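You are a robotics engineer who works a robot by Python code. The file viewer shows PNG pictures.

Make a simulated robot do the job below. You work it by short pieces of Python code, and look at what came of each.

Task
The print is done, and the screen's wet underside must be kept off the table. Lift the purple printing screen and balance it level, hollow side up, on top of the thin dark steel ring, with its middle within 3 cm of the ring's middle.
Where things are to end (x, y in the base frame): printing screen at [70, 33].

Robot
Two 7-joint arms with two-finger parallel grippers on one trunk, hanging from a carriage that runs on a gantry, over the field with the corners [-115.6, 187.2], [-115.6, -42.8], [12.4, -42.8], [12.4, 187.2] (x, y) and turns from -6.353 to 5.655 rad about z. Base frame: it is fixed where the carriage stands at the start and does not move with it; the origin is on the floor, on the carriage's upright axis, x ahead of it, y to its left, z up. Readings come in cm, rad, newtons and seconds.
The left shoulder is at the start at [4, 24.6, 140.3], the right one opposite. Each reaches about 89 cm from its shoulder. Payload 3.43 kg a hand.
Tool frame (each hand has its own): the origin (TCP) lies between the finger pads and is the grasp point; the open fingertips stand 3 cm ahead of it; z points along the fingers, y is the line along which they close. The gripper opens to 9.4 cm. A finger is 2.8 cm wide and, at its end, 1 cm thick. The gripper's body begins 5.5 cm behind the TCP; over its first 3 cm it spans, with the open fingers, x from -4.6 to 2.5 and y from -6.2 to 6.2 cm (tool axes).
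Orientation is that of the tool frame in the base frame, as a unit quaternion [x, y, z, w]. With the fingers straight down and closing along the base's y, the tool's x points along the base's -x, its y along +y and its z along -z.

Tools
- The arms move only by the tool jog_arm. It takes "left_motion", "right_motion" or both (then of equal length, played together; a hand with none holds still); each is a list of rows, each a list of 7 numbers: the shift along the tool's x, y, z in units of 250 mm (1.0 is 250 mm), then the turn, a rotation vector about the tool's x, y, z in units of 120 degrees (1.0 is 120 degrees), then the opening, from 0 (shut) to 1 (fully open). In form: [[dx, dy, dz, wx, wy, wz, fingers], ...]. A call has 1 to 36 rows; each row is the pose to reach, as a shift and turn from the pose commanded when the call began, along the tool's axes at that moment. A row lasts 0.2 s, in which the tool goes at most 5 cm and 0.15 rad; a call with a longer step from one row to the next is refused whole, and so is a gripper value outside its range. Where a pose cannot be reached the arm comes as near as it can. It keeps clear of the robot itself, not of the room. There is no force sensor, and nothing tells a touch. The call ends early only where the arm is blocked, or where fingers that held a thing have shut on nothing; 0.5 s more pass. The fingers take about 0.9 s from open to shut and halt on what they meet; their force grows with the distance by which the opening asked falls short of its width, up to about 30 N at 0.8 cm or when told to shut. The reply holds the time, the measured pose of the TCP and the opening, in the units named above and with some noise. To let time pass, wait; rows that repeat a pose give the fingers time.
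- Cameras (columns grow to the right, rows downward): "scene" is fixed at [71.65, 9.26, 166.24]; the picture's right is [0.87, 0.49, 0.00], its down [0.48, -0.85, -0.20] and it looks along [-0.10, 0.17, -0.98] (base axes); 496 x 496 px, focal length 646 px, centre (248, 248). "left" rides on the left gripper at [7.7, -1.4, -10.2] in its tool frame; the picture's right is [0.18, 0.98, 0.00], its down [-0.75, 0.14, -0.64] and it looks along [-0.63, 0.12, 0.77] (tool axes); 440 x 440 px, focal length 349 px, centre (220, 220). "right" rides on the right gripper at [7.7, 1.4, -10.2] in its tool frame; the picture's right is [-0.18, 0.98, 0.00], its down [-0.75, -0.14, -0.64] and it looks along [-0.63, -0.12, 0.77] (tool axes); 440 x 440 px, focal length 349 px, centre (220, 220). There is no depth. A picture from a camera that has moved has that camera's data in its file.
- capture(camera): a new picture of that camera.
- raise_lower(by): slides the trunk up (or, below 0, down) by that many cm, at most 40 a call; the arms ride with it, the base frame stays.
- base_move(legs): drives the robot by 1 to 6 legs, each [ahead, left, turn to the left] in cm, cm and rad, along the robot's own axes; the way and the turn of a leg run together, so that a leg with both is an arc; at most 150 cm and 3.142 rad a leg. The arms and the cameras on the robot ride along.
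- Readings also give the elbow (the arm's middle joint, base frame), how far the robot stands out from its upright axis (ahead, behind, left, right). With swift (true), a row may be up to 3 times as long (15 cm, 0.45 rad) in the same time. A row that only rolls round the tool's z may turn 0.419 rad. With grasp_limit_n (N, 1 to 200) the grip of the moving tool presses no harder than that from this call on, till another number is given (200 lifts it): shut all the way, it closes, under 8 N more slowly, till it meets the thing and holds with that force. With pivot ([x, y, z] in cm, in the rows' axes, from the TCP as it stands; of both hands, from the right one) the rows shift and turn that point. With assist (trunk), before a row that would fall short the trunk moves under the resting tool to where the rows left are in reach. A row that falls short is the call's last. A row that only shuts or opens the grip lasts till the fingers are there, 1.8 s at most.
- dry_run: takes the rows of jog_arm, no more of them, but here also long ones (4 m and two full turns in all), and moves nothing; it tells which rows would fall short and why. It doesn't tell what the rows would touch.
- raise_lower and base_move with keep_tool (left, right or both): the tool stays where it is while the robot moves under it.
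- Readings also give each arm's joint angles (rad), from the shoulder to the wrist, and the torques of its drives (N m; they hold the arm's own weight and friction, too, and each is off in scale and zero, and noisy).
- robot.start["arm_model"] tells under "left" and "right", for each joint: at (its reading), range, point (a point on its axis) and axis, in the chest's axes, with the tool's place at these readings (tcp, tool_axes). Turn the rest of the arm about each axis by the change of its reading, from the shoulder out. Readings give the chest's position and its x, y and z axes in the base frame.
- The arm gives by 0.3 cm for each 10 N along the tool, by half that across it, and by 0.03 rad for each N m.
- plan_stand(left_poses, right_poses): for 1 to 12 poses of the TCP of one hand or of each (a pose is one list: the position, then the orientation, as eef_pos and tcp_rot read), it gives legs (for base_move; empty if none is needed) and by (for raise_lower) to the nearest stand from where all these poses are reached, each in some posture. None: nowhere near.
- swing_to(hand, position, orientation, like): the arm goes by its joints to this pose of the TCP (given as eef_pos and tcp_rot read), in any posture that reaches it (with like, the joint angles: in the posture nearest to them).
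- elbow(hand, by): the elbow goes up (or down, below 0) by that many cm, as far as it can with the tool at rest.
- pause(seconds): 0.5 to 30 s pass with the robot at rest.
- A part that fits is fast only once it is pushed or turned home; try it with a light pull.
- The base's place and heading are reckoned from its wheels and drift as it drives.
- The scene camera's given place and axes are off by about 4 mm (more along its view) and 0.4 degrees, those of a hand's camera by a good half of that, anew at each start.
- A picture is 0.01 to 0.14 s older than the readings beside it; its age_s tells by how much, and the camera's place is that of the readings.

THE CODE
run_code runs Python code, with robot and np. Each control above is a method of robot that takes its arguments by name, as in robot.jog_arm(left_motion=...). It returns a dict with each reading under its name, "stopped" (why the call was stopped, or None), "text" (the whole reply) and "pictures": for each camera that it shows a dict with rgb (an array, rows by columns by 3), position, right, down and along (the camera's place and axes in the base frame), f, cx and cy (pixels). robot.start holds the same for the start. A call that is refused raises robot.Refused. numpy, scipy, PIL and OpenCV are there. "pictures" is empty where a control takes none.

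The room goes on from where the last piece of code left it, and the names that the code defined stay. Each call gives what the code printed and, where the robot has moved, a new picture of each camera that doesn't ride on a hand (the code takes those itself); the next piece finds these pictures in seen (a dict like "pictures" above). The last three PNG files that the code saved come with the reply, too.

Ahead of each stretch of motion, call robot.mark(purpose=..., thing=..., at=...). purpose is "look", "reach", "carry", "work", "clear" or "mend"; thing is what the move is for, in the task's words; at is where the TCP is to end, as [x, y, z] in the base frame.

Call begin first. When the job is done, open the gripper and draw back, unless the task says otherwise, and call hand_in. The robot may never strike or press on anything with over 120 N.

Request:
begin()

```text
The code runs in /workdir/runs/start0.
time_s: 0.0
left_eef_pos: [36.43, 36.94, 90.24]
left_tcp_rot: [0.0, 1.0, 0.0, 0.0]
left_opening: 9.41
left_joint angles: [-0.124, -0.054, 0.374, 1.874, -0.031, -1.74, -0.346]
left_joint torques: [8.89, 2.72, -0.76, 7.08, -0.07, -0.09, 0.1]
left_elbow: [2.61, 23.69, 106.45]
right_eef_pos: [53.06, -6.62, 94.34]
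right_tcp_rot: [0.0, 1.0, 0.001, 0.0]
right_opening: 9.41
right_joint angles: [0.38, -0.133, -0.34, 1.339, 0.047, -1.74, 0.318]
right_joint torques: [15.34, -5.11, -0.05, 8.3, 0.01, 0.02, 0.01]
right_elbow: [19.05, -19.09, 110.32]
trunk travel left (down, up): [-63.6, 14.5]
robot x, y, heading: [-0.04, 0.38, -0.003]
stands out: [57.9, 9.4, 43.2, 31.1]
chest position: [0.09, -0.03, 140.3]
chest axes: [[1.0, 0.0, 0.0], [0.0, 1.0, 0.0], [0.0, 0.0, 1.0]]
at 0 s; pictures: scene
```

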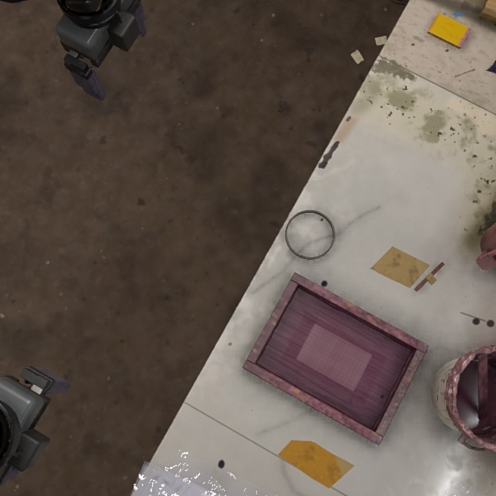

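```python
from PIL import Image
print(robot.start.keys())
for k,v in robot.start.items():
    if k not in('pictures',): print(k, v)
P={}
for c in ['scene','left','right']:
    r=robot.capture(camera=c)
    p=r['pictures'][c]; P[c]=p
    print(c,{k:v for k,v in p.items() if k!='rgb'})
Image.fromarray(P['scene']['rgb']).resize((1488,1488),Image.BICUBIC).save('scene.png')
Image.fromarray(P['left']['rgb']).resize((880,880),Image.BICUBIC).save('l.png')
Image.fromarray(P['right']['rgb']).resize((880,880),Image.BICUBIC).save('r.png')
```

```text
dict_keys(['stopped', 'text', 'time_s', 'left_eef_pos', 'left_tcp_rot', 'left_opening', 'left_joint angles', 'left_joint torques', 'left_elbow', 'right_eef_pos', 'right_tcp_rot', 'right_opening', 'right_joint angles', 'right_joint torques', 'right_elbow', 'trunk travel left (down, up)', 'robot x, y, heading', 'stands out', 'chest position', 'chest axes', 'pictures', 'arm_model'])
stopped None
text time_s: 0.0
left_eef_pos: [36.43, 36.94, 90.24]
left_tcp_rot: [0.0, 1.0, 0.0, 0.0]
left_opening: 9.41
left_joint angles: [-0.124, -0.054, 0.374, 1.874, -0.031, -1.74, -0.346]
left_joint torques: [8.89, 2.72, -0.76, 7.08, -0.07, -0.09, 0.1]
left_elbow: [2.61, 23.69, 106.45]
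right_eef_pos: [53.06, -6.62, 94.34]
right_tcp_rot: [0.0, 1.0, 0.001, 0.0]
right_opening: 9.41
right_joint angles: [0.38, -0.133, -0.34, 1.339, 0.047, -1.74, 0.318]
right_joint torques: [15.34, -5.11, -0.05, 8.3, 0.01, 0.02, 0.01]
right_elbow: [19.05, -19.09, 110.32]
trunk travel left (down, up): [-63.6, 14.5]
robot x, y, heading: [-0.04, 0.38, -0.003]
stands out: [57.9, 9.4, 43.2, 31.1]
chest position: [0.09, -0.03, 140.3]
chest axes: [[1.0, 0.0, 0.0], [0.0, 1.0, 0.0], [0.0, 0.0, 1.0]]
time_s 0.0
left_eef_pos [36.43, 36.94, 90.24]
left_tcp_rot [0.0, 1.0, 0.0, 0.0]
left_opening 9.41
left_joint angles [-0.124, -0.054, 0.374, 1.874, -0.031, -1.74, -0.346]
left_joint torques [8.89, 2.72, -0.76, 7.08, -0.07, -0.09, 0.1]
left_elbow [2.61, 23.69, 106.45]
right_eef_pos [53.06, -6.62, 94.34]
right_tcp_rot [0.0, 1.0, 0.001, 0.0]
right_opening 9.41
right_joint angles [0.38, -0.133, -0.34, 1.339, 0.047, -1.74, 0.318]
right_joint torques [15.34, -5.11, -0.05, 8.3, 0.01, 0.02, 0.01]
right_elbow [19.05, -19.09, 110.32]
trunk travel left (down, up) [-63.6, 14.5]
robot x, y, heading [-0.04, 0.38, -0.003]
stands out [57.9, 9.4, 43.2, 31.1]
chest position [0.09, -0.03, 140.3]
chest axes [[1.0, 0.0, 0.0], [0.0, 1.0, 0.0], [0.0, 0.0, 1.0]]
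arm_model {'left': {'at': [-0.12322, -0.05445, 0.3742, 1.87501, -0.03194, -1.74044, -0.34627], 'range': [[-1.15192, 2.96706], [-0.40143, 2.56563], [-2.56563, 2.56563], [0.03491, 2.51327], [-1.46608, 1.46608], [-2.00713, 2.00713], [-3.00197, 3.00197]], 'point': [[4.0, 17.32, 0.0], [4.0, 24.62, 0.0], [2.75, 24.06, -10.07], [2.72, 23.91, -33.99], [29.14, 34.41, -32.3], [36.39, 37.02, -30.98], [36.39, 37.02, -36.48]], 'axis': [[0.0, -1.0, 0.0], [0.9924, 0.0, -0.1229], [0.1228, 0.0544, 0.9909], [0.3689, -0.9295, 0.0054], [-0.1588, -0.0573, 0.9856], [0.3395, -0.9406, 0.0], [-0.0001, -0.0001, 1.0]], 'slides': [False, False, False, False, False, False, False], 'tcp': [36.39, 37.03, -49.98], 'tool_axes': [[-1.0, 0.0, -0.0001], [0.0, 1.0, 0.0001], [0.0001, 0.0001, -1.0]]}, 'right': {'at': [0.37996, -0.1323, -0.34051, 1.33849, 0.04782, -1.73992, 0.31713], 'range': [[-1.15192, 2.96706], [-0.40143, 2.56563], [-2.56563, 2.56563], [0.03491, 2.51327], [-1.46608, 1.46608], [-2.00713, 2.00713], [-3.00197, 3.00197]], 'point': [[4.0, -17.32, 0.0], [4.0, -24.62, 0.0], [7.74, -23.28, -9.35], [19.14, -19.11, -29.96], [45.7, -8.97, -28.29], [53.02, -6.57, -26.97], [53.02, -6.57, -32.47]], 'axis': [[0.0, -1.0, 0.0], [-0.9287, 0.0, -0.371], [0.3677, 0.1319, -0.9205], [0.3562, -0.9344, 0.0084], [0.1602, 0.0522, -0.9857], [0.3119, -0.9501, 0.0004], [0.0002, -0.0003, -1.0]], 'slides': [False, False, False, False, False, False, False], 'tcp': [53.02, -6.58, -45.97], 'tool_axes': [[-1.0, 0.0001, -0.0002], [0.0001, 1.0, -0.0003], [0.0002, -0.0003, -1.0]]}}
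scene {'position': array([ 71.65,   9.26, 166.24]), 'right': array([0.8723, 0.489 , 0.    ]), 'down': array([ 0.4791, -0.8546, -0.2001]), 'along': array([-0.0978,  0.1745, -0.9798]), 'f': 645.5, 'cx': 248.0, 'cy': 248.0, 'age_s': 0.104}
left {'position': array([ 28.61,  35.61, 100.61]), 'right': array([-0.1847,  0.9828,  0.0013]), 'down': array([0.7536, 0.1407, 0.6422]), 'along': array([ 0.631 ,  0.1196, -0.7665]), 'f': 348.7, 'cx': 220.0, 'cy': 220.0, 'age_s': 0.037}
right {'position': array([ 45.13,  -5.15, 104.47]), 'right': array([0.1846, 0.9828, 0.    ]), 'down': array([ 0.7533, -0.1415,  0.6423]), 'along': array([ 0.6313, -0.1185, -0.7664]), 'f': 348.7, 'cx': 220.0, 'cy': 220.0, 'age_s': 0.036}
at 0 s; pictures: scene.png, l.png, r.png
```

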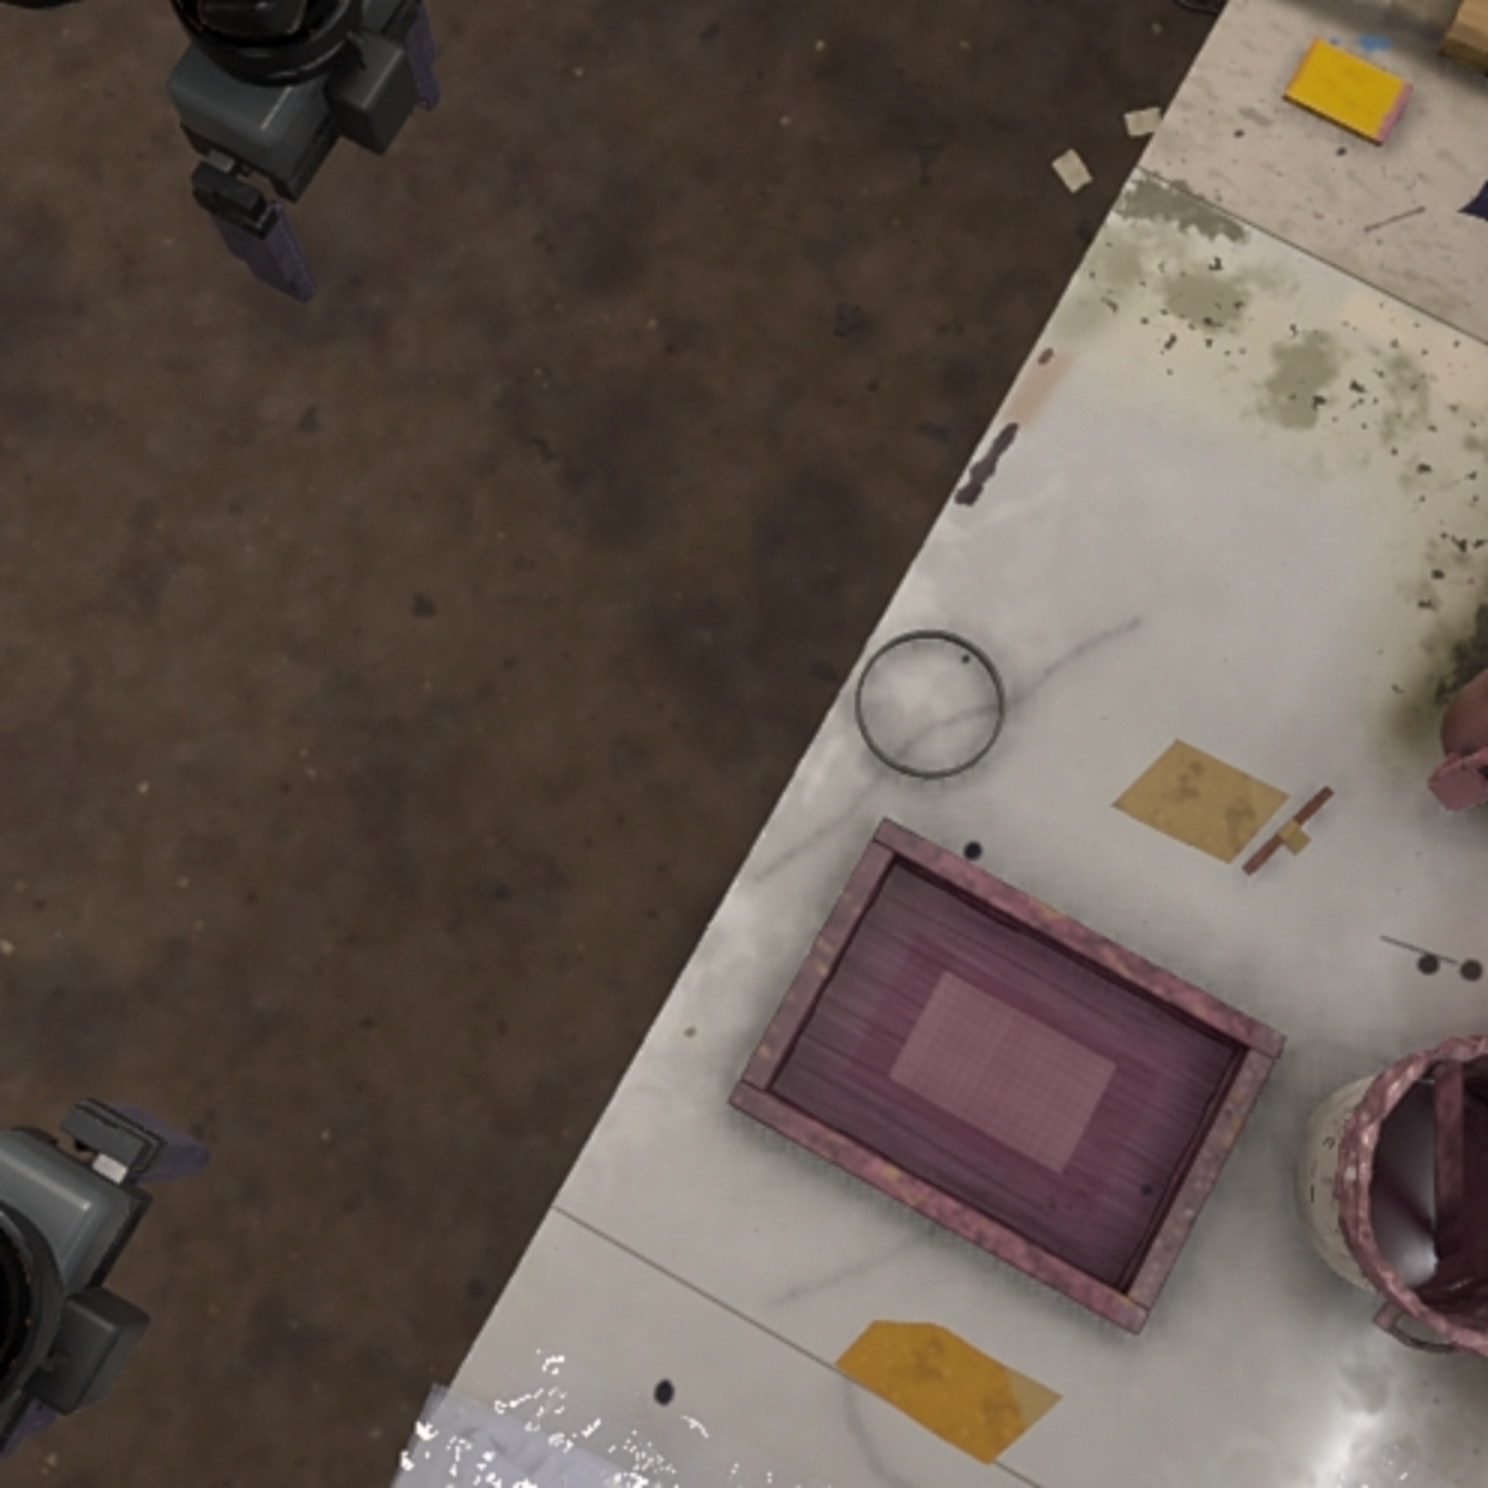

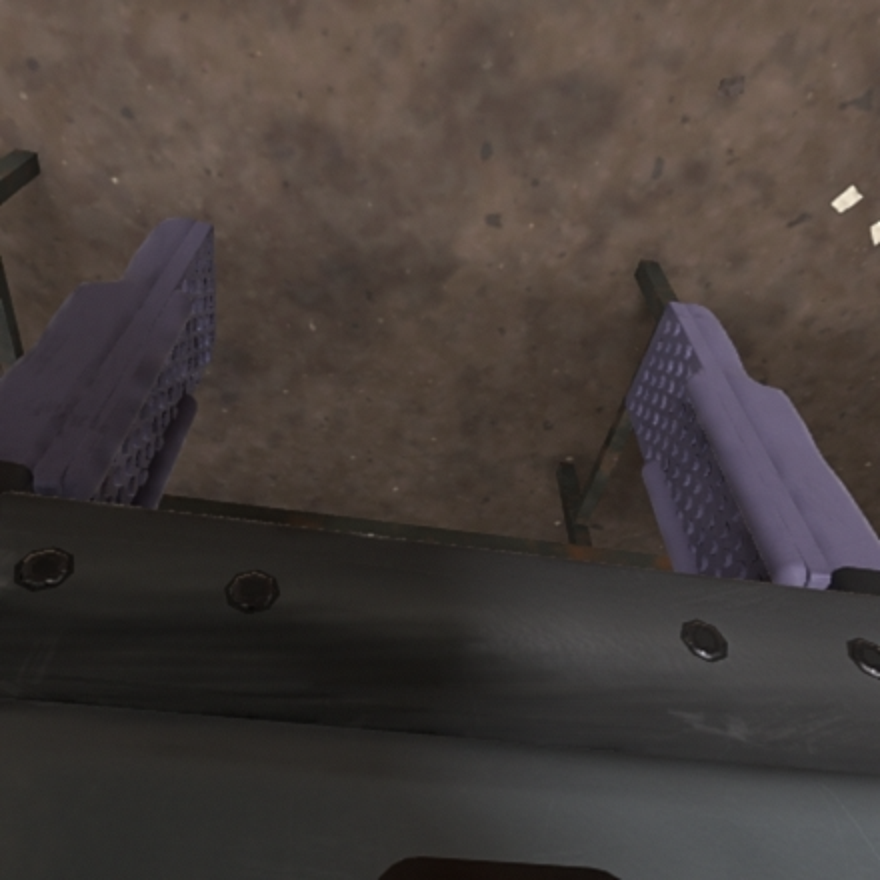

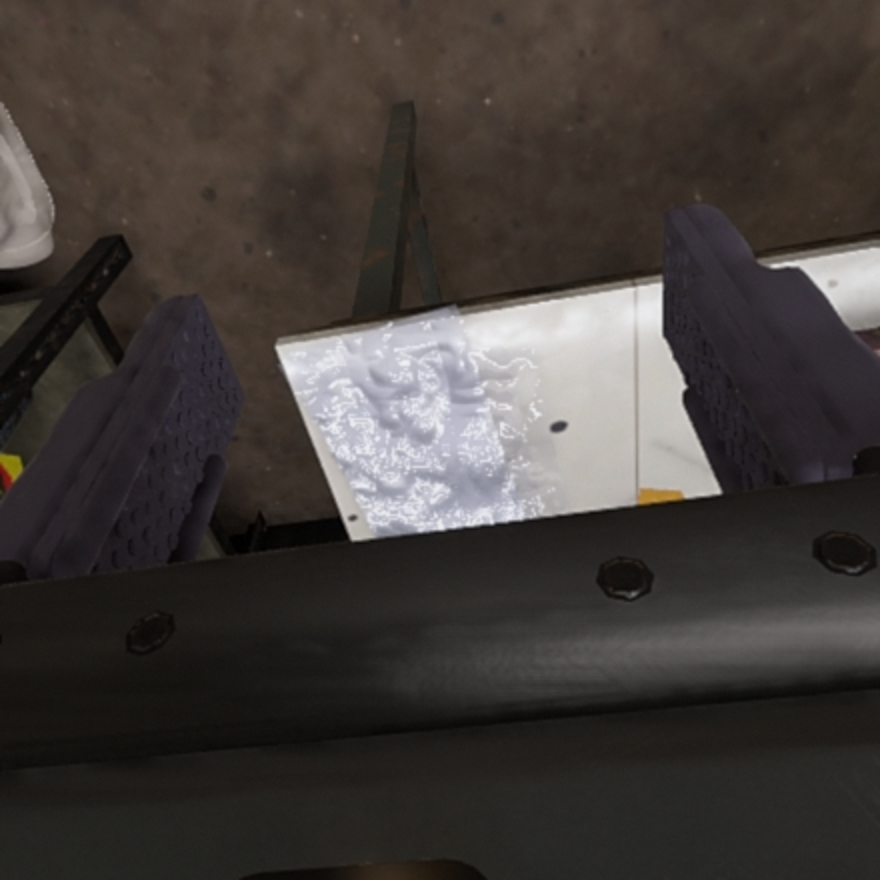

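```python
def ray(p,u,v):
    d=p['along']+p['right']*(u-p['cx'])/p['f']+p['down']*(v-p['cy'])/p['f']
    return np.array(p['position'],float), d/np.linalg.norm(d)
def tri(*rs):
    A=np.zeros((3,3));b=np.zeros(3)
    for o,d in rs:
        M=np.eye(3)-np.outer(d,d);A+=M;b+=M@o
    x=np.linalg.solve(A,b)
    return x,[round(float(np.linalg.norm(np.cross(x-o,d))),2) for o,d in rs]
def onz(p,u,v,z):
    o,d=ray(p,u,v);return o+d*(z-o[2])/d[2]
def proj(p,X):
    d=np.array(X)-p['position'];w=d@p['along']
    return np.array([p['cx']+p['f']*(d@p['right'])/w,p['cy']+p['f']*(d@p['down'])/w])
S=P['scene'];Rr=P['right']
for a,b in [((664,1392),(558,427)),((556,1207),(636,286)),((690,1031),(832,284)),((836,1364),(639,489)),((435,1384),(456,306))]:
    print(tri(ray(S,a[0]/3,a[1]/3),ray(Rr,b[0]/2,b[1]/2)))
def crop(p,x0,y0,x1,y1,s,name):
    Image.fromarray(p['rgb'][y0:y1,x0:x1]).resize(((x1-x0)*s,(y1-y0)*s),Image.BICUBIC).save(name)
imgs=[robot.capture(camera='scene')['pictures']['scene']['rgb'].astype(float) for i in range(8)]
SA=dict(S);SA['rgb']=np.clip(np.mean(imgs,0),0,255).astype(np.uint8)
crop(SA,270,195,350,275,12,'ring.png')
crop(SA,230,255,440,455,6,'scr.png')
```

```text
(array([74.0940287 , -2.89059223, 69.70212038]), [0.01, 0.01])
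(array([65.19612104,  2.06875017, 69.29173824]), [0.11, 0.11])
(array([66.74294493, 12.56033682, 69.78654403]), [0.04, 0.04])
(array([80.63392457,  2.2088275 , 69.70575682]), [0.04, 0.04])
(array([64.37679612, -7.88426073, 69.59302824]), [0.04, 0.04])
at 0 s; pictures: ring.png, scr.png
```

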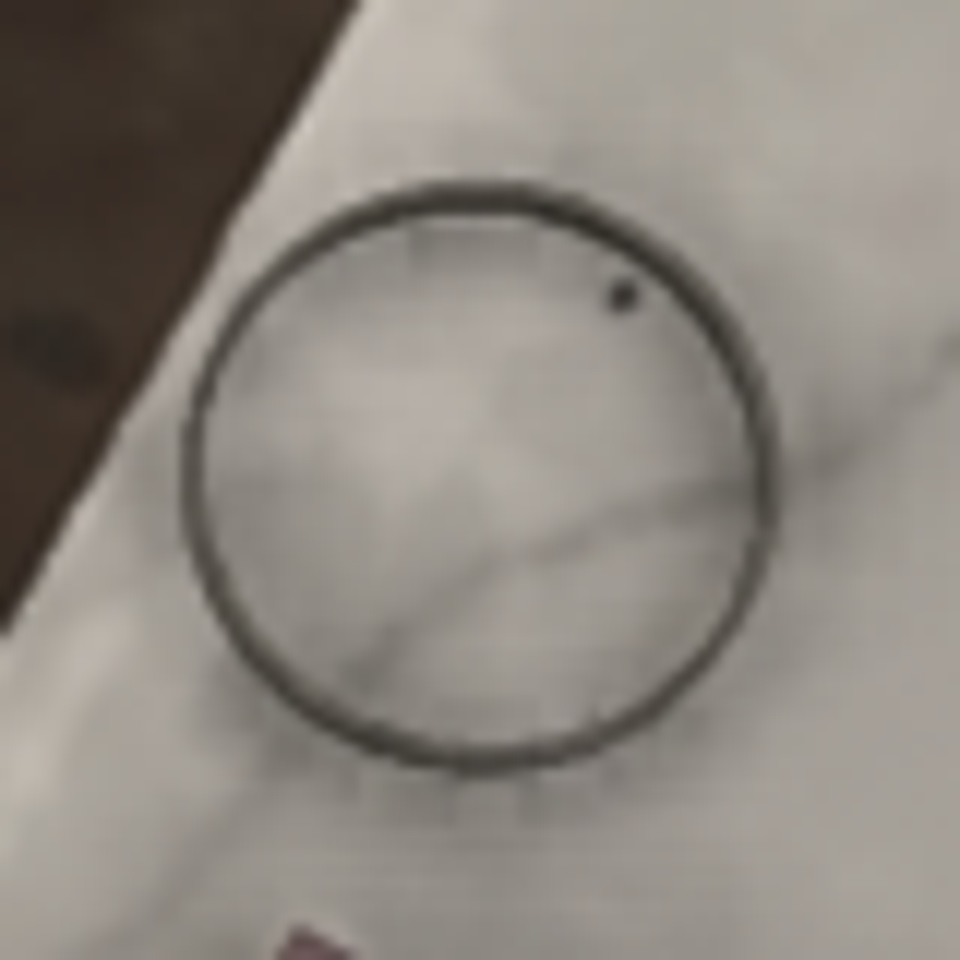

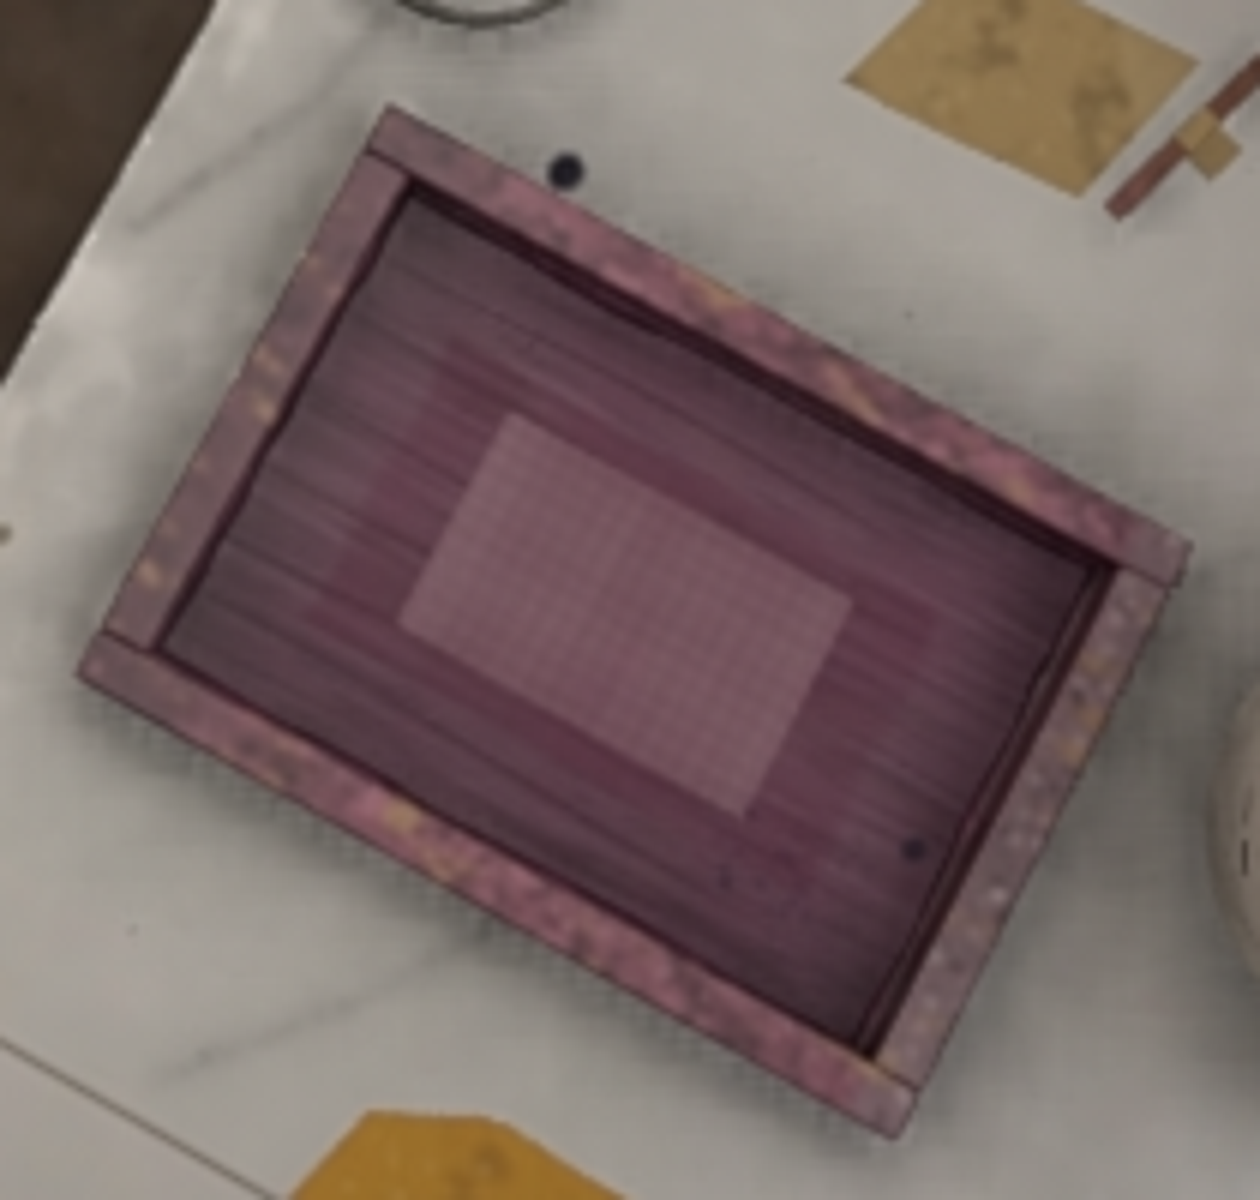

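```python
np.set_printoptions(precision=2,suppress=True)
outer=[(390,102),(1194,545),(897,1141),(76,674)]
inner=[(411,174),(1120,566),(874,1060),(152,650)]
win=[(510,412),(854,600),(743,819),(397,622)]
for z in (71.5,72.5,73.5):
    print(z)
    for nm,L in (('o',outer),('i',inner)):
        Q=np.array([onz(S,230+u/6,255+v/6,z) for u,v in L]);print(nm,Q[:,:2].tolist().__repr__()[:0],Q[:,:2].ravel(),Q.mean(0),[round(np.linalg.norm(Q[i]-Q[(i+1)%4]),2) for i in range(4)])
Q=np.array([onz(S,230+u/6,255+v/6,70) for u,v in win]);print(Q,Q.mean(0))
for z in (69.7,70.5,71.5):
    Q=np.array([onz(S,270+u/12,195+v/12,z) for u,v in [(192,470),(767,485),(475,197),(485,762)]]);print(Q,Q.mean(0))
```

```text
71.5
o  [70.07 26.37 92.23 26.34 92.24 10.45 70.12 10.42] [81.16 18.4  71.5 ] [np.float64(22.16), np.float64(15.89), np.float64(22.12), np.float64(15.95)]
i  [71.38 25.04 90.89 25.01 90.94 11.82 71.44 11.81] [81.16 18.42 71.5 ] [np.float64(19.51), np.float64(13.19), np.float64(19.5), np.float64(13.23)]
72.5
o  [70.09 26.19 92.01 26.16 92.02 10.44 70.13 10.41] [81.06 18.3  72.5 ] [np.float64(21.93), np.float64(15.72), np.float64(21.89), np.float64(15.78)]
i  [71.38 24.88 90.69 24.84 90.73 11.8  71.44 11.79] [81.06 18.33 72.5 ] [np.float64(19.3), np.float64(13.05), np.float64(19.29), np.float64(13.09)]
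73.5
o  [70.1  26.01 91.79 25.98 91.81 10.43 70.15 10.4 ] [80.96 18.2  73.5 ] [np.float64(21.69), np.float64(15.55), np.float64(21.66), np.float64(15.61)]
i  [71.38 24.71 90.48 24.68 90.53 11.77 71.44 11.76] [80.96 18.23 73.5 ] [np.float64(19.1), np.float64(12.91), np.float64(19.09), np.float64(12.95)]
[[76.34 21.26 70.  ]
 [85.87 21.33 70.  ]
 [85.91 15.34 70.  ]
 [76.34 15.38 70.  ]] [81.11 18.33 70.  ]
[[66.04 31.19 69.7 ]
 [72.54 34.61 69.7 ]
 [67.49 36.13 69.7 ]
 [71.09 29.67 69.7 ]] [69.29 32.9  69.7 ]
[[66.08 31.01 70.5 ]
 [72.53 34.4  70.5 ]
 [67.52 35.91 70.5 ]
 [71.1  29.51 70.5 ]] [69.31 32.71 70.5 ]
[[66.14 30.78 71.5 ]
 [72.52 34.14 71.5 ]
 [67.57 35.63 71.5 ]
 [71.1  29.29 71.5 ]] [69.33 32.46 71.5 ]
at 0 s; pictures: none, as the robot has not moved
```

```python
q=[0,1,0,0]
for nm,kw in [('L',dict(left_poses=[[81.1,25.6,73]+q,[81.1,25.6,80]+q,[69.3,40,80]+q,[69.3,40,74]+q])),
              ('L2',dict(left_poses=[[81.1,11.1,73]+q,[81.1,11.1,80]+q,[69.3,25.6,80]+q,[69.3,25.6,74]+q])),
              ('R',dict(right_poses=[[81.1,11.1,73]+q,[81.1,11.1,80]+q,[69.3,25.6,80]+q,[69.3,25.6,74]+q]))]:
    try:
        r=robot.plan_stand(**kw);print(nm,r['text'])
    except Exception as e: print(nm,e)
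```

```text
L legs: [[12.11, 0.0, 0.0], [0.0, 0.0, -0.524]]
by: -30.0
L2 legs: [[12.11, -7.5, 0.0], [0.0, 0.0, -0.524]]
by: -30.0
R legs: [[12.11, 22.5, 0.0], [0.0, 0.0, 0.524]]
by: -30.0
at 0 s; pictures: scene
```

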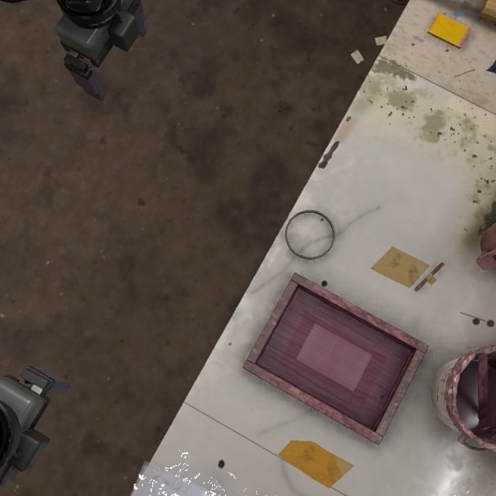

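```python
from scipy.spatial.transform import Rotation as Ro
from scipy.optimize import least_squares
AM=robot.start['arm_model']
def fk(h,qq):
    m=AM[h];R=np.eye(3);t=np.zeros(3);pts=[]
    for i in range(7):
        a=np.array(m['axis'][i]);a/=np.linalg.norm(a);p=np.array(m['point'][i])
        pts.append(R@p+t)
        Ri=Ro.from_rotvec(a*(qq[i]-m['at'][i])).as_matrix()
        t=t+R@(p-Ri@p);R=R@Ri
    return R@np.array(m['tcp'])+t,R@np.array(m['tool_axes']).T,pts
def ik(h,pos,Rt,base,q0=None):
    bx,by,bz,th=base;Rb=Ro.from_euler('z',th).as_matrix()
    p=Rb.T@(np.array(pos)-[bx,by,bz]);Rl=Rb.T@Rt
    m=AM[h];rg=np.array(m['range']);q0=np.array(m['at']) if q0 is None else q0
    def f(qq):
        a,b,_=fk(h,qq);return np.r_[a-p,30*Ro.from_matrix(b@Rl.T).as_rotvec(),0.1*(qq-q0)]
    s=least_squares(f,q0,bounds=(rg[:,0],rg[:,1]));return s.x,np.linalg.norm(s.fun[:6])
Rd=Ro.from_quat([0,1,0,0]).as_matrix()
for th in (0,-0.3,-0.524,-0.7):
  for dz in (-15,-20,-25,-30):
    out=[]
    for pos in ([81.1,25.6,73],[69.3,40,74]):
        qq,e=ik('left',pos,Rd,(12,3,140.3+dz,th));out.append((qq,round(e,2)))
    print(th,dz,*out[0],'|',*out[1])
for u,v,z in [(120,240,0),(400,103,0),(277,345,69.7),(52,250,0),(0,105,0),(52,230,25),(355,540,69.7)]:
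    print(u,v,onz(Rr,u/2,v/2,z))
```

```text
0 -15 [ 1.   -0.03 -0.02  0.18  0.   -1.14  0.03] 2.51 | [ 0.48  0.1   0.2   1.06  0.02 -1.55 -0.25] 0.0
0 -20 [ 1.07 -0.03 -0.01  0.18  0.   -1.24  0.03] 0.63 | [ 0.47  0.11  0.2   1.21  0.01 -1.69 -0.24] 0.0
0 -25 [ 0.95 -0.04 -0.02  0.53  0.08 -1.48 -0.04] 0.0 | [ 0.49  0.11  0.2   1.32 -0.   -1.82 -0.23] 0.0
0 -30 [ 0.92 -0.03 -0.03  0.73  0.08 -1.65 -0.04] 0.0 | [ 0.52  0.11  0.2   1.41 -0.02 -1.94 -0.22] 0.0
-0.3 -15 [ 0.62  0.17  0.25  0.8   0.1  -1.44 -0.1 ] 0.0 | [ 0.23  0.16  0.58  1.37  0.02 -1.64 -0.33] 0.0
-0.3 -20 [ 0.59  0.17  0.24  0.99  0.1  -1.6  -0.09] 0.0 | [ 0.23  0.16  0.58  1.49  0.04 -1.78 -0.33] 0.0
-0.3 -25 [ 0.58  0.17  0.23  1.13  0.1  -1.73 -0.08] 0.0 | [ 0.25  0.18  0.57  1.6   0.04 -1.91 -0.33] 0.0
-0.3 -30 [ 0.61  0.19  0.22  1.23  0.08 -1.86 -0.07] 0.0 | [ 0.29  0.2   0.58  1.67  0.   -2.01 -0.31] 0.72
-0.524 -15 [ 0.38  0.23  0.53  1.1   0.11 -1.54 -0.15] 0.0 | [ 0.1   0.14  0.91  1.5   0.04 -1.67 -0.43] 0.0
-0.524 -20 [ 0.37  0.24  0.51  1.25  0.12 -1.69 -0.15] 0.0 | [ 0.1   0.16  0.89  1.62  0.07 -1.81 -0.45] 0.0
-0.524 -25 [ 0.38  0.26  0.5   1.36  0.12 -1.82 -0.15] 0.0 | [ 0.11  0.19  0.88  1.72  0.09 -1.94 -0.46] 0.0
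-0.524 -30 [ 0.41  0.28  0.49  1.45  0.12 -1.94 -0.14] 0.0 | [ 0.15  0.19  0.91  1.8   0.   -2.01 -0.4 ] 1.63
-0.7 -15 [ 0.24  0.25  0.78  1.24  0.11 -1.59 -0.22] 0.0 | [ 0.04  0.12  1.18  1.56  0.05 -1.68 -0.53] 0.0
-0.7 -20 [ 0.23  0.26  0.76  1.38  0.14 -1.73 -0.23] 0.0 | [ 0.03  0.14  1.16  1.68  0.1  -1.82 -0.56] 0.0
-0.7 -25 [ 0.24  0.28  0.74  1.49  0.15 -1.86 -0.23] 0.0 | [ 0.03  0.18  1.14  1.78  0.13 -1.95 -0.57] 0.0
-0.7 -30 [ 0.26  0.32  0.73  1.58  0.15 -1.99 -0.22] 0.0 | [ 0.07  0.18  1.19  1.86  0.   -2.01 -0.5 ] 1.95
120 240 [ 81.46 -63.27   0.  ]
400 103 [ 70.04 -15.48   0.  ]
277 345 [ 64.9  -18.54  69.7 ]
52 250 [ 81.02 -74.7    0.  ]
0 105 [ 60.   -70.32   0.  ]
52 230 [ 70.12 -56.71  25.  ]
355 540 [ 82.09 -18.48  69.7 ]
at 0 s; pictures: none, as the robot has not moved
```

```python
for pos in ([81.1,25.6,72.8],[69.3,40,74]):
    print(ik('left',pos,Rd,(11.5,7,129.3,-0.5)))
robot.mark(purpose='reach',thing='purple printing screen',at=[81.1,25.6,73.2])
r=robot.base_move(legs=[[9.5,9.7,-0.5]]);print(r['text'])
def cap(c,n=4):
    ps=[robot.capture(camera=c)['pictures'][c] for i in range(n)]
    p=dict(ps[-1]);p['rgb']=np.clip(np.mean([x['rgb'].astype(float) for x in ps],0),0,255).astype(np.uint8)
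    for k in('position','right','down','along'):p[k]=np.mean([x[k] for x in ps],0)
    return p
def save(p,name,s=3):
    h,w=p['rgb'].shape[:2];Image.fromarray(p['rgb']).resize((w*s,h*s),Image.BICUBIC).save(name)
L1=cap('left');save(L1,'l1.png');R1=cap('right');save(R1,'r1.png',2)
```

```text
(array([ 0.47,  0.21,  0.43,  0.88,  0.11, -1.39, -0.09]), np.float64(0.0013709479619185788))
(array([ 0.11,  0.11,  0.79,  1.41,  0.04, -1.57, -0.34]), np.float64(0.0004175174060647566))
time_s: 1.9
left_eef_pos: [61.16, 21.89, 90.19]
left_tcp_rot: [0.249, 0.968, 0.0, 0.0]
left_opening: 9.41
left_joint angles: [-0.124, -0.054, 0.374, 1.874, -0.031, -1.74, -0.346]
left_joint torques: [8.61, 2.21, -0.66, 7.3, -0.07, 0.0, 0.02]
left_elbow: [25.15, 26.63, 106.38]
right_eef_pos: [54.61, -24.3, 94.4]
right_tcp_rot: [0.249, 0.968, 0.0, 0.0]
right_opening: 9.41
right_joint angles: [0.38, -0.133, -0.34, 1.339, 0.047, -1.74, 0.318]
right_joint torques: [15.87, -4.56, -0.26, 8.26, 0.01, 0.03, 0.06]
right_elbow: [19.12, -18.71, 110.24]
trunk travel left (down, up): [-63.6, 14.5]
robot x, y, heading: [11.26, 6.72, -0.505]
stands out: [57.9, 9.4, 43.2, 31.1]
chest position: [11.46, 6.97, 140.33]
chest axes: [[0.8758, -0.4827, -0.0002], [0.4827, 0.8758, 0.0], [0.0002, -0.0001, 1.0]]
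at 2 s; pictures: scene, l1.png, r1.png
```

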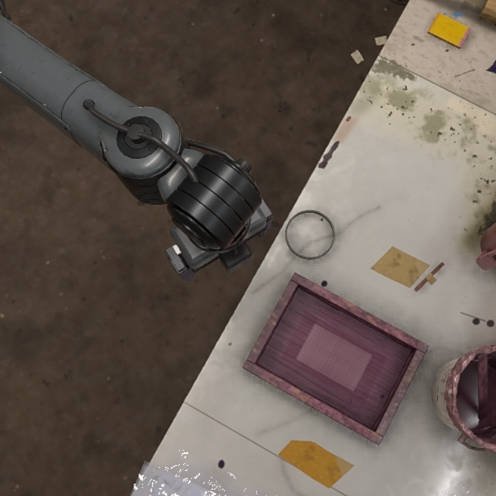

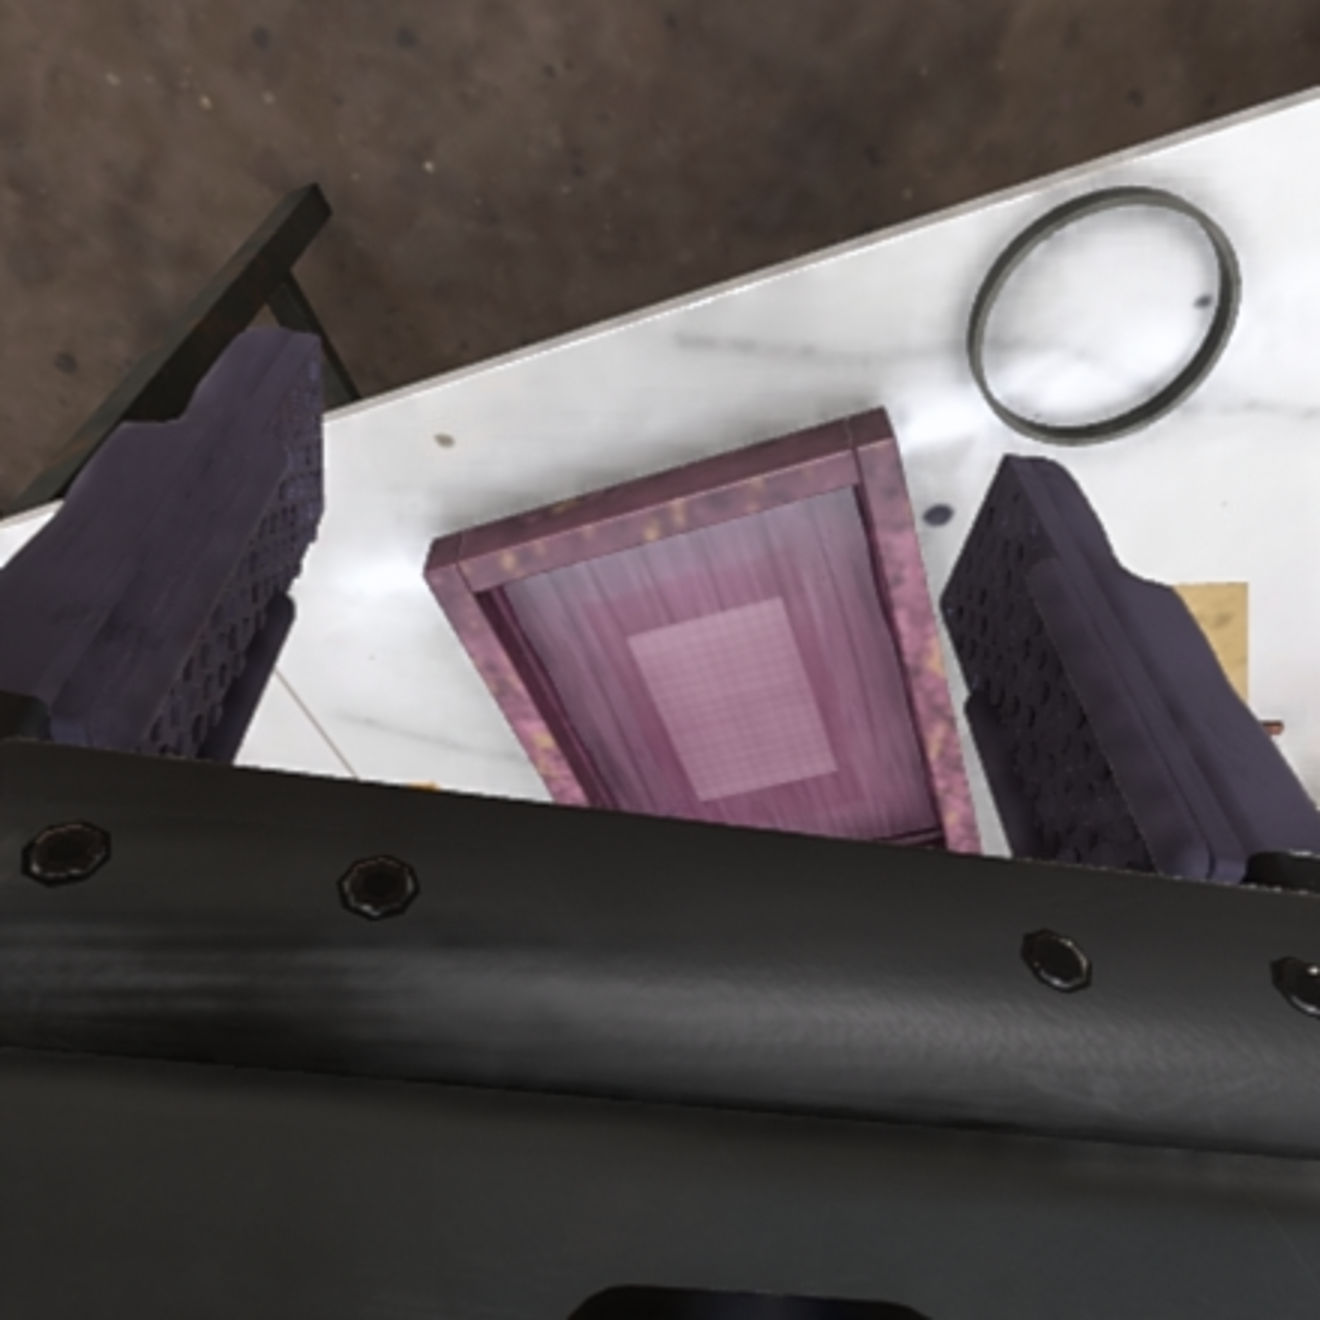

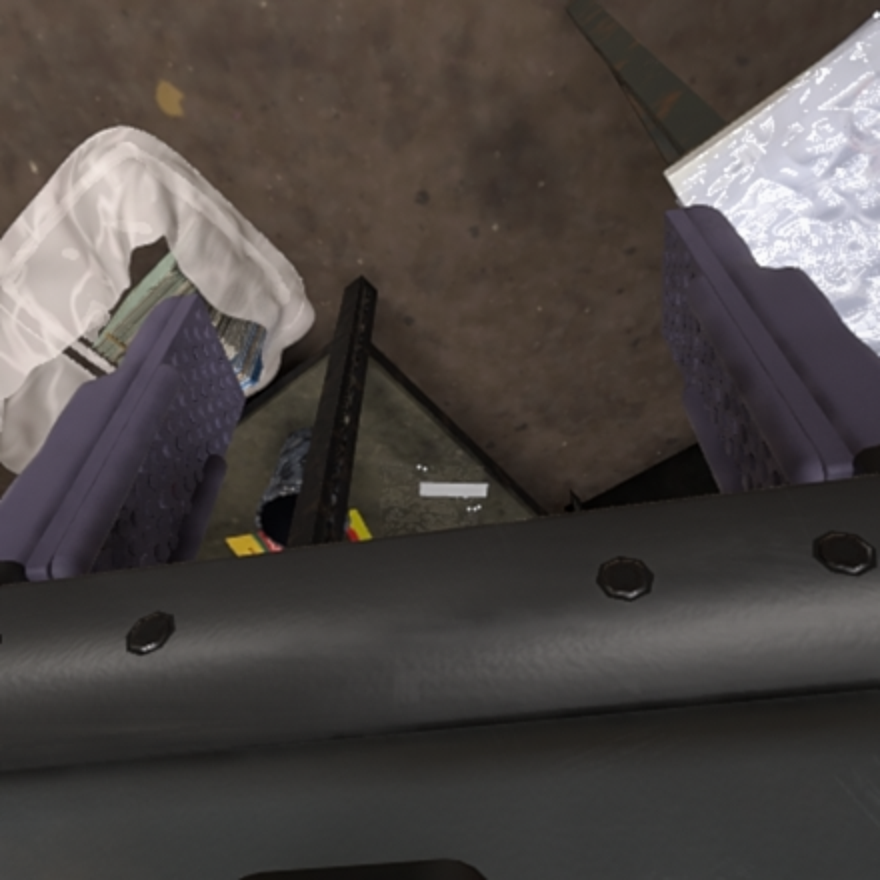

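```python
def s6(u,v): return ray(S,230+u/6,255+v/6)
def l3(p,u,v): return ray(p,u/3,v/3)
prs={'dot':((565,171),(937,515)),'speck':((2,533),(444,440)),'ringdot':((240+622/2,(195-255)*6+296/2),(1203,301)),
'oNL':((390,102),(895,441)),'oNR':((76,674),(424,573)),'iNL':((411,174),(861,484)),'iNR':((152,650),(474,594)),
'w0':((510,412),(781,596)),'w1':((854,600),(836,770)),'w2':((743,819),(702,802)),'w3':((397,622),(627,637))}
for k,(a,b) in prs.items(): print(k,*tri(s6(*a),l3(L1,*b)))
for z in (69.7,70):print(onz(L1,885/3,406/3,z),onz(L1,434/3,540/3,z))
crop(L1,310,50,425,160,10,'a.png');crop(L1,130,120,335,295,6,'b.png')
```

```text
dot [74.72 27.38 70.04] [0.13, 0.13]
speck [66.89 12.6  69.88] [0.1, 0.1]
ringdot [69.74 35.93 70.16] [0.16, 0.16]
oNL [70.11 26.35 72.38] [0.13, 0.13]
oNR [70.23 10.54 71.94] [0.16, 0.16]
iNL [71.41 25.09 72.1 ] [0.14, 0.14]
iNR [71.5  11.87 72.1 ] [0.1, 0.1]
w0 [76.4  21.43 69.99] [0.18, 0.18]
w1 [85.9  21.46 70.02] [0.14, 0.14]
w2 [85.98 15.52 70.03] [0.2, 0.2]
w3 [76.41 15.52 70.01] [0.15, 0.15]
[70.37 26.58 69.7 ] [70.47 10.56 69.7 ]
[70.21 26.56 70.  ] [70.3  10.69 70.  ]
at 2 s; pictures: a.png, b.png
```

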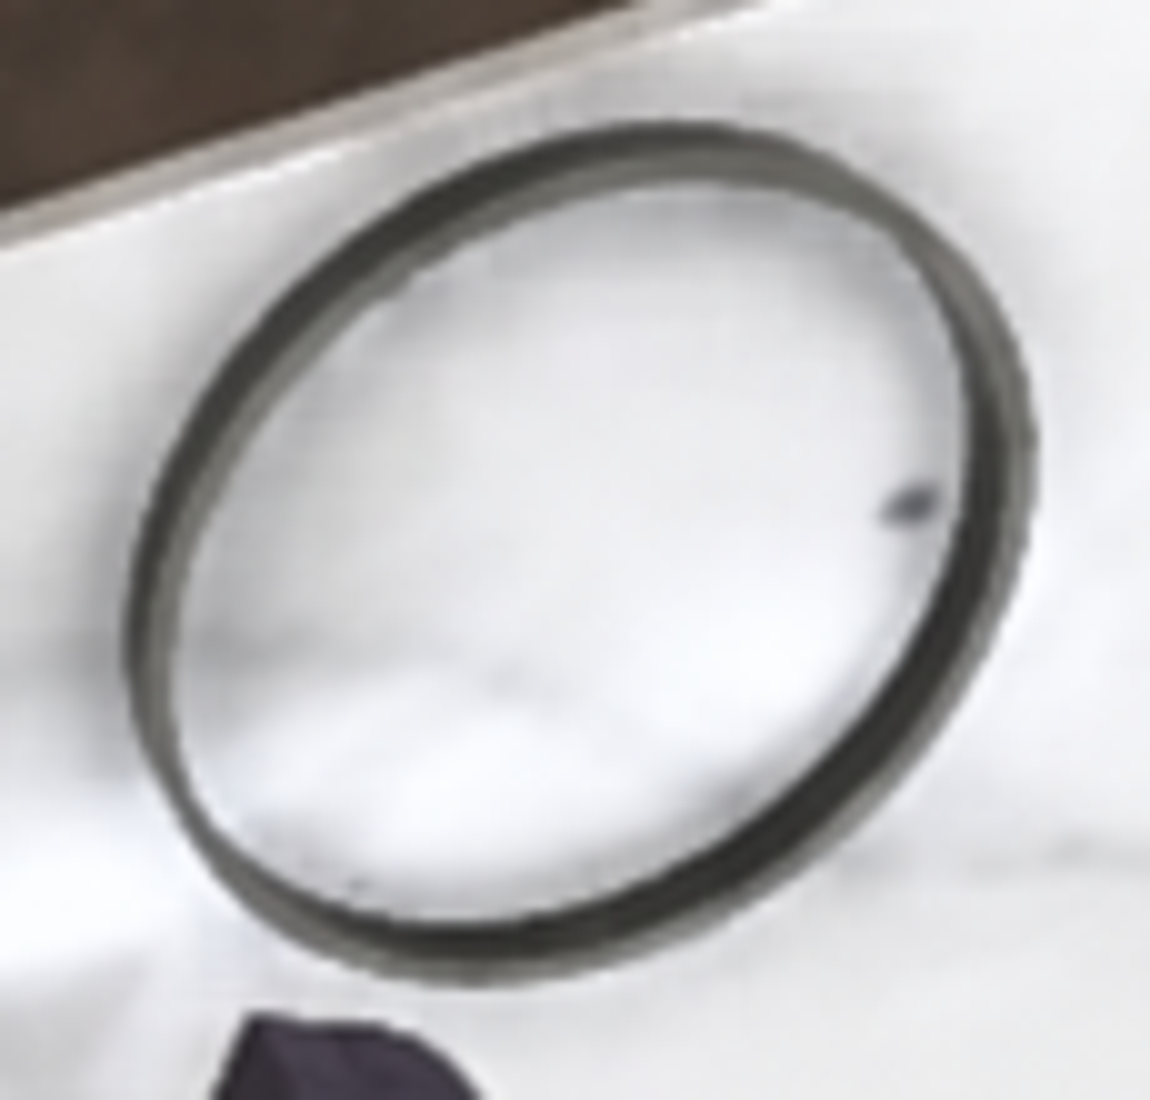

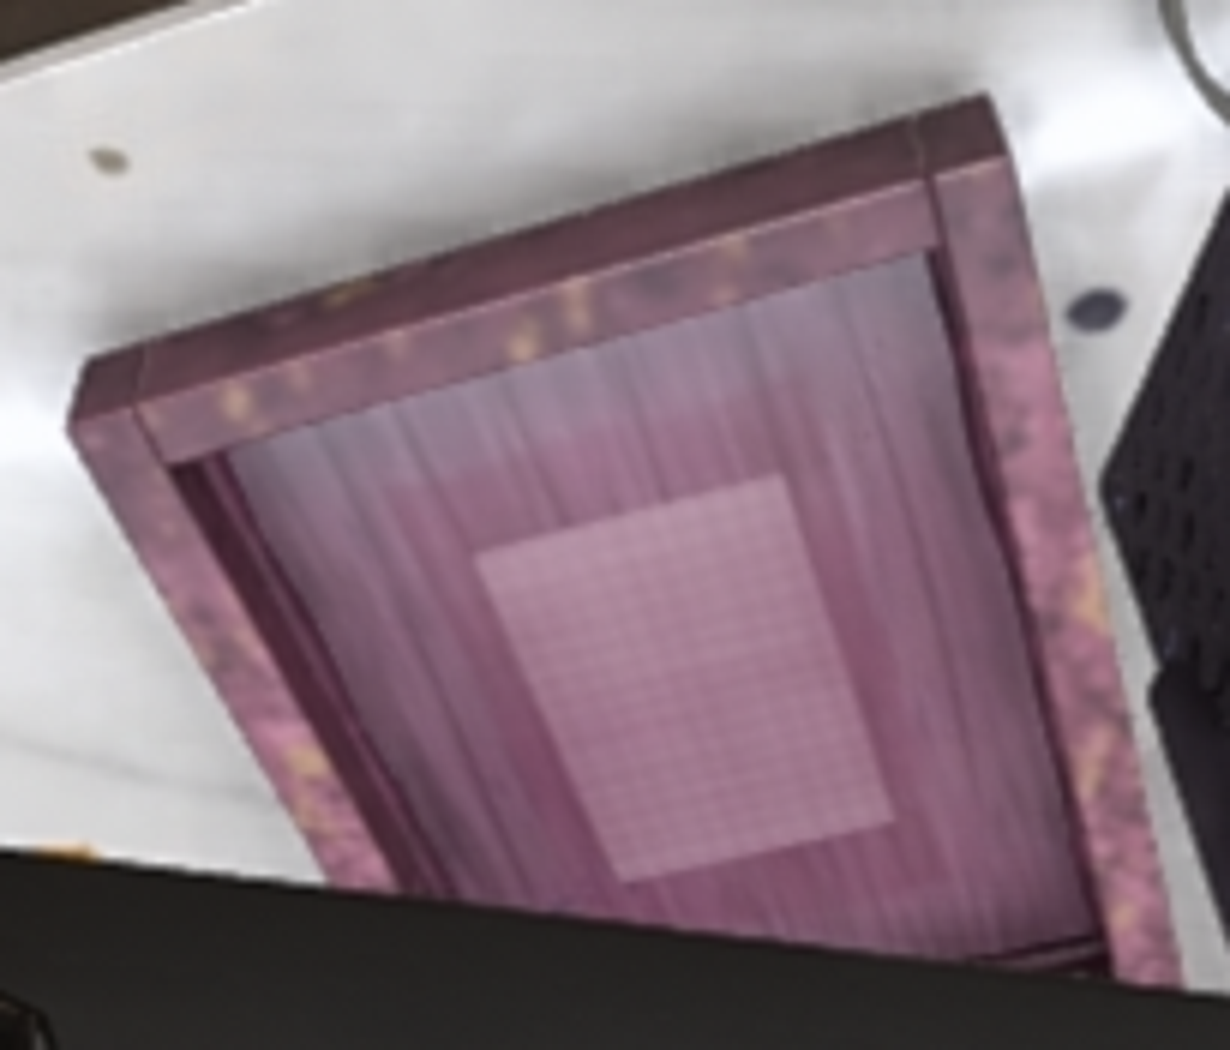

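```python
r=robot.raise_lower(by=-11);print(r['text'])
L2=cap('left');save(L2,'l2.png')
```

```text
time_s: 3.8
left_eef_pos: [61.24, 21.75, 79.39]
left_tcp_rot: [0.249, 0.968, 0.0, 0.0]
left_opening: 9.41
left_joint angles: [-0.122, -0.054, 0.374, 1.876, -0.03, -1.742, -0.349]
left_joint torques: [8.93, 3.17, -0.88, 6.68, -0.08, -0.02, 0.12]
left_elbow: [25.4, 26.85, 95.28]
right_eef_pos: [54.63, -24.37, 83.35]
right_tcp_rot: [0.249, 0.968, 0.0, 0.0]
right_opening: 9.41
right_joint angles: [0.38, -0.131, -0.346, 1.34, 0.066, -1.742, 0.304]
right_joint torques: [14.82, -4.91, -0.1, 7.97, -0.06, 0.1, 0.07]
right_elbow: [19.26, -18.85, 99.11]
trunk travel left (down, up): [-52.6, 25.5]
robot x, y, heading: [11.28, 6.74, -0.505]
stands out: [57.8, 9.4, 43.2, 31.0]
chest position: [11.4, 6.95, 129.15]
chest axes: [[0.8755, -0.4831, 0.0001], [0.4831, 0.8755, 0.0], [-0.0001, 0.0, 1.0]]
at 4 s; pictures: scene, l2.png
```

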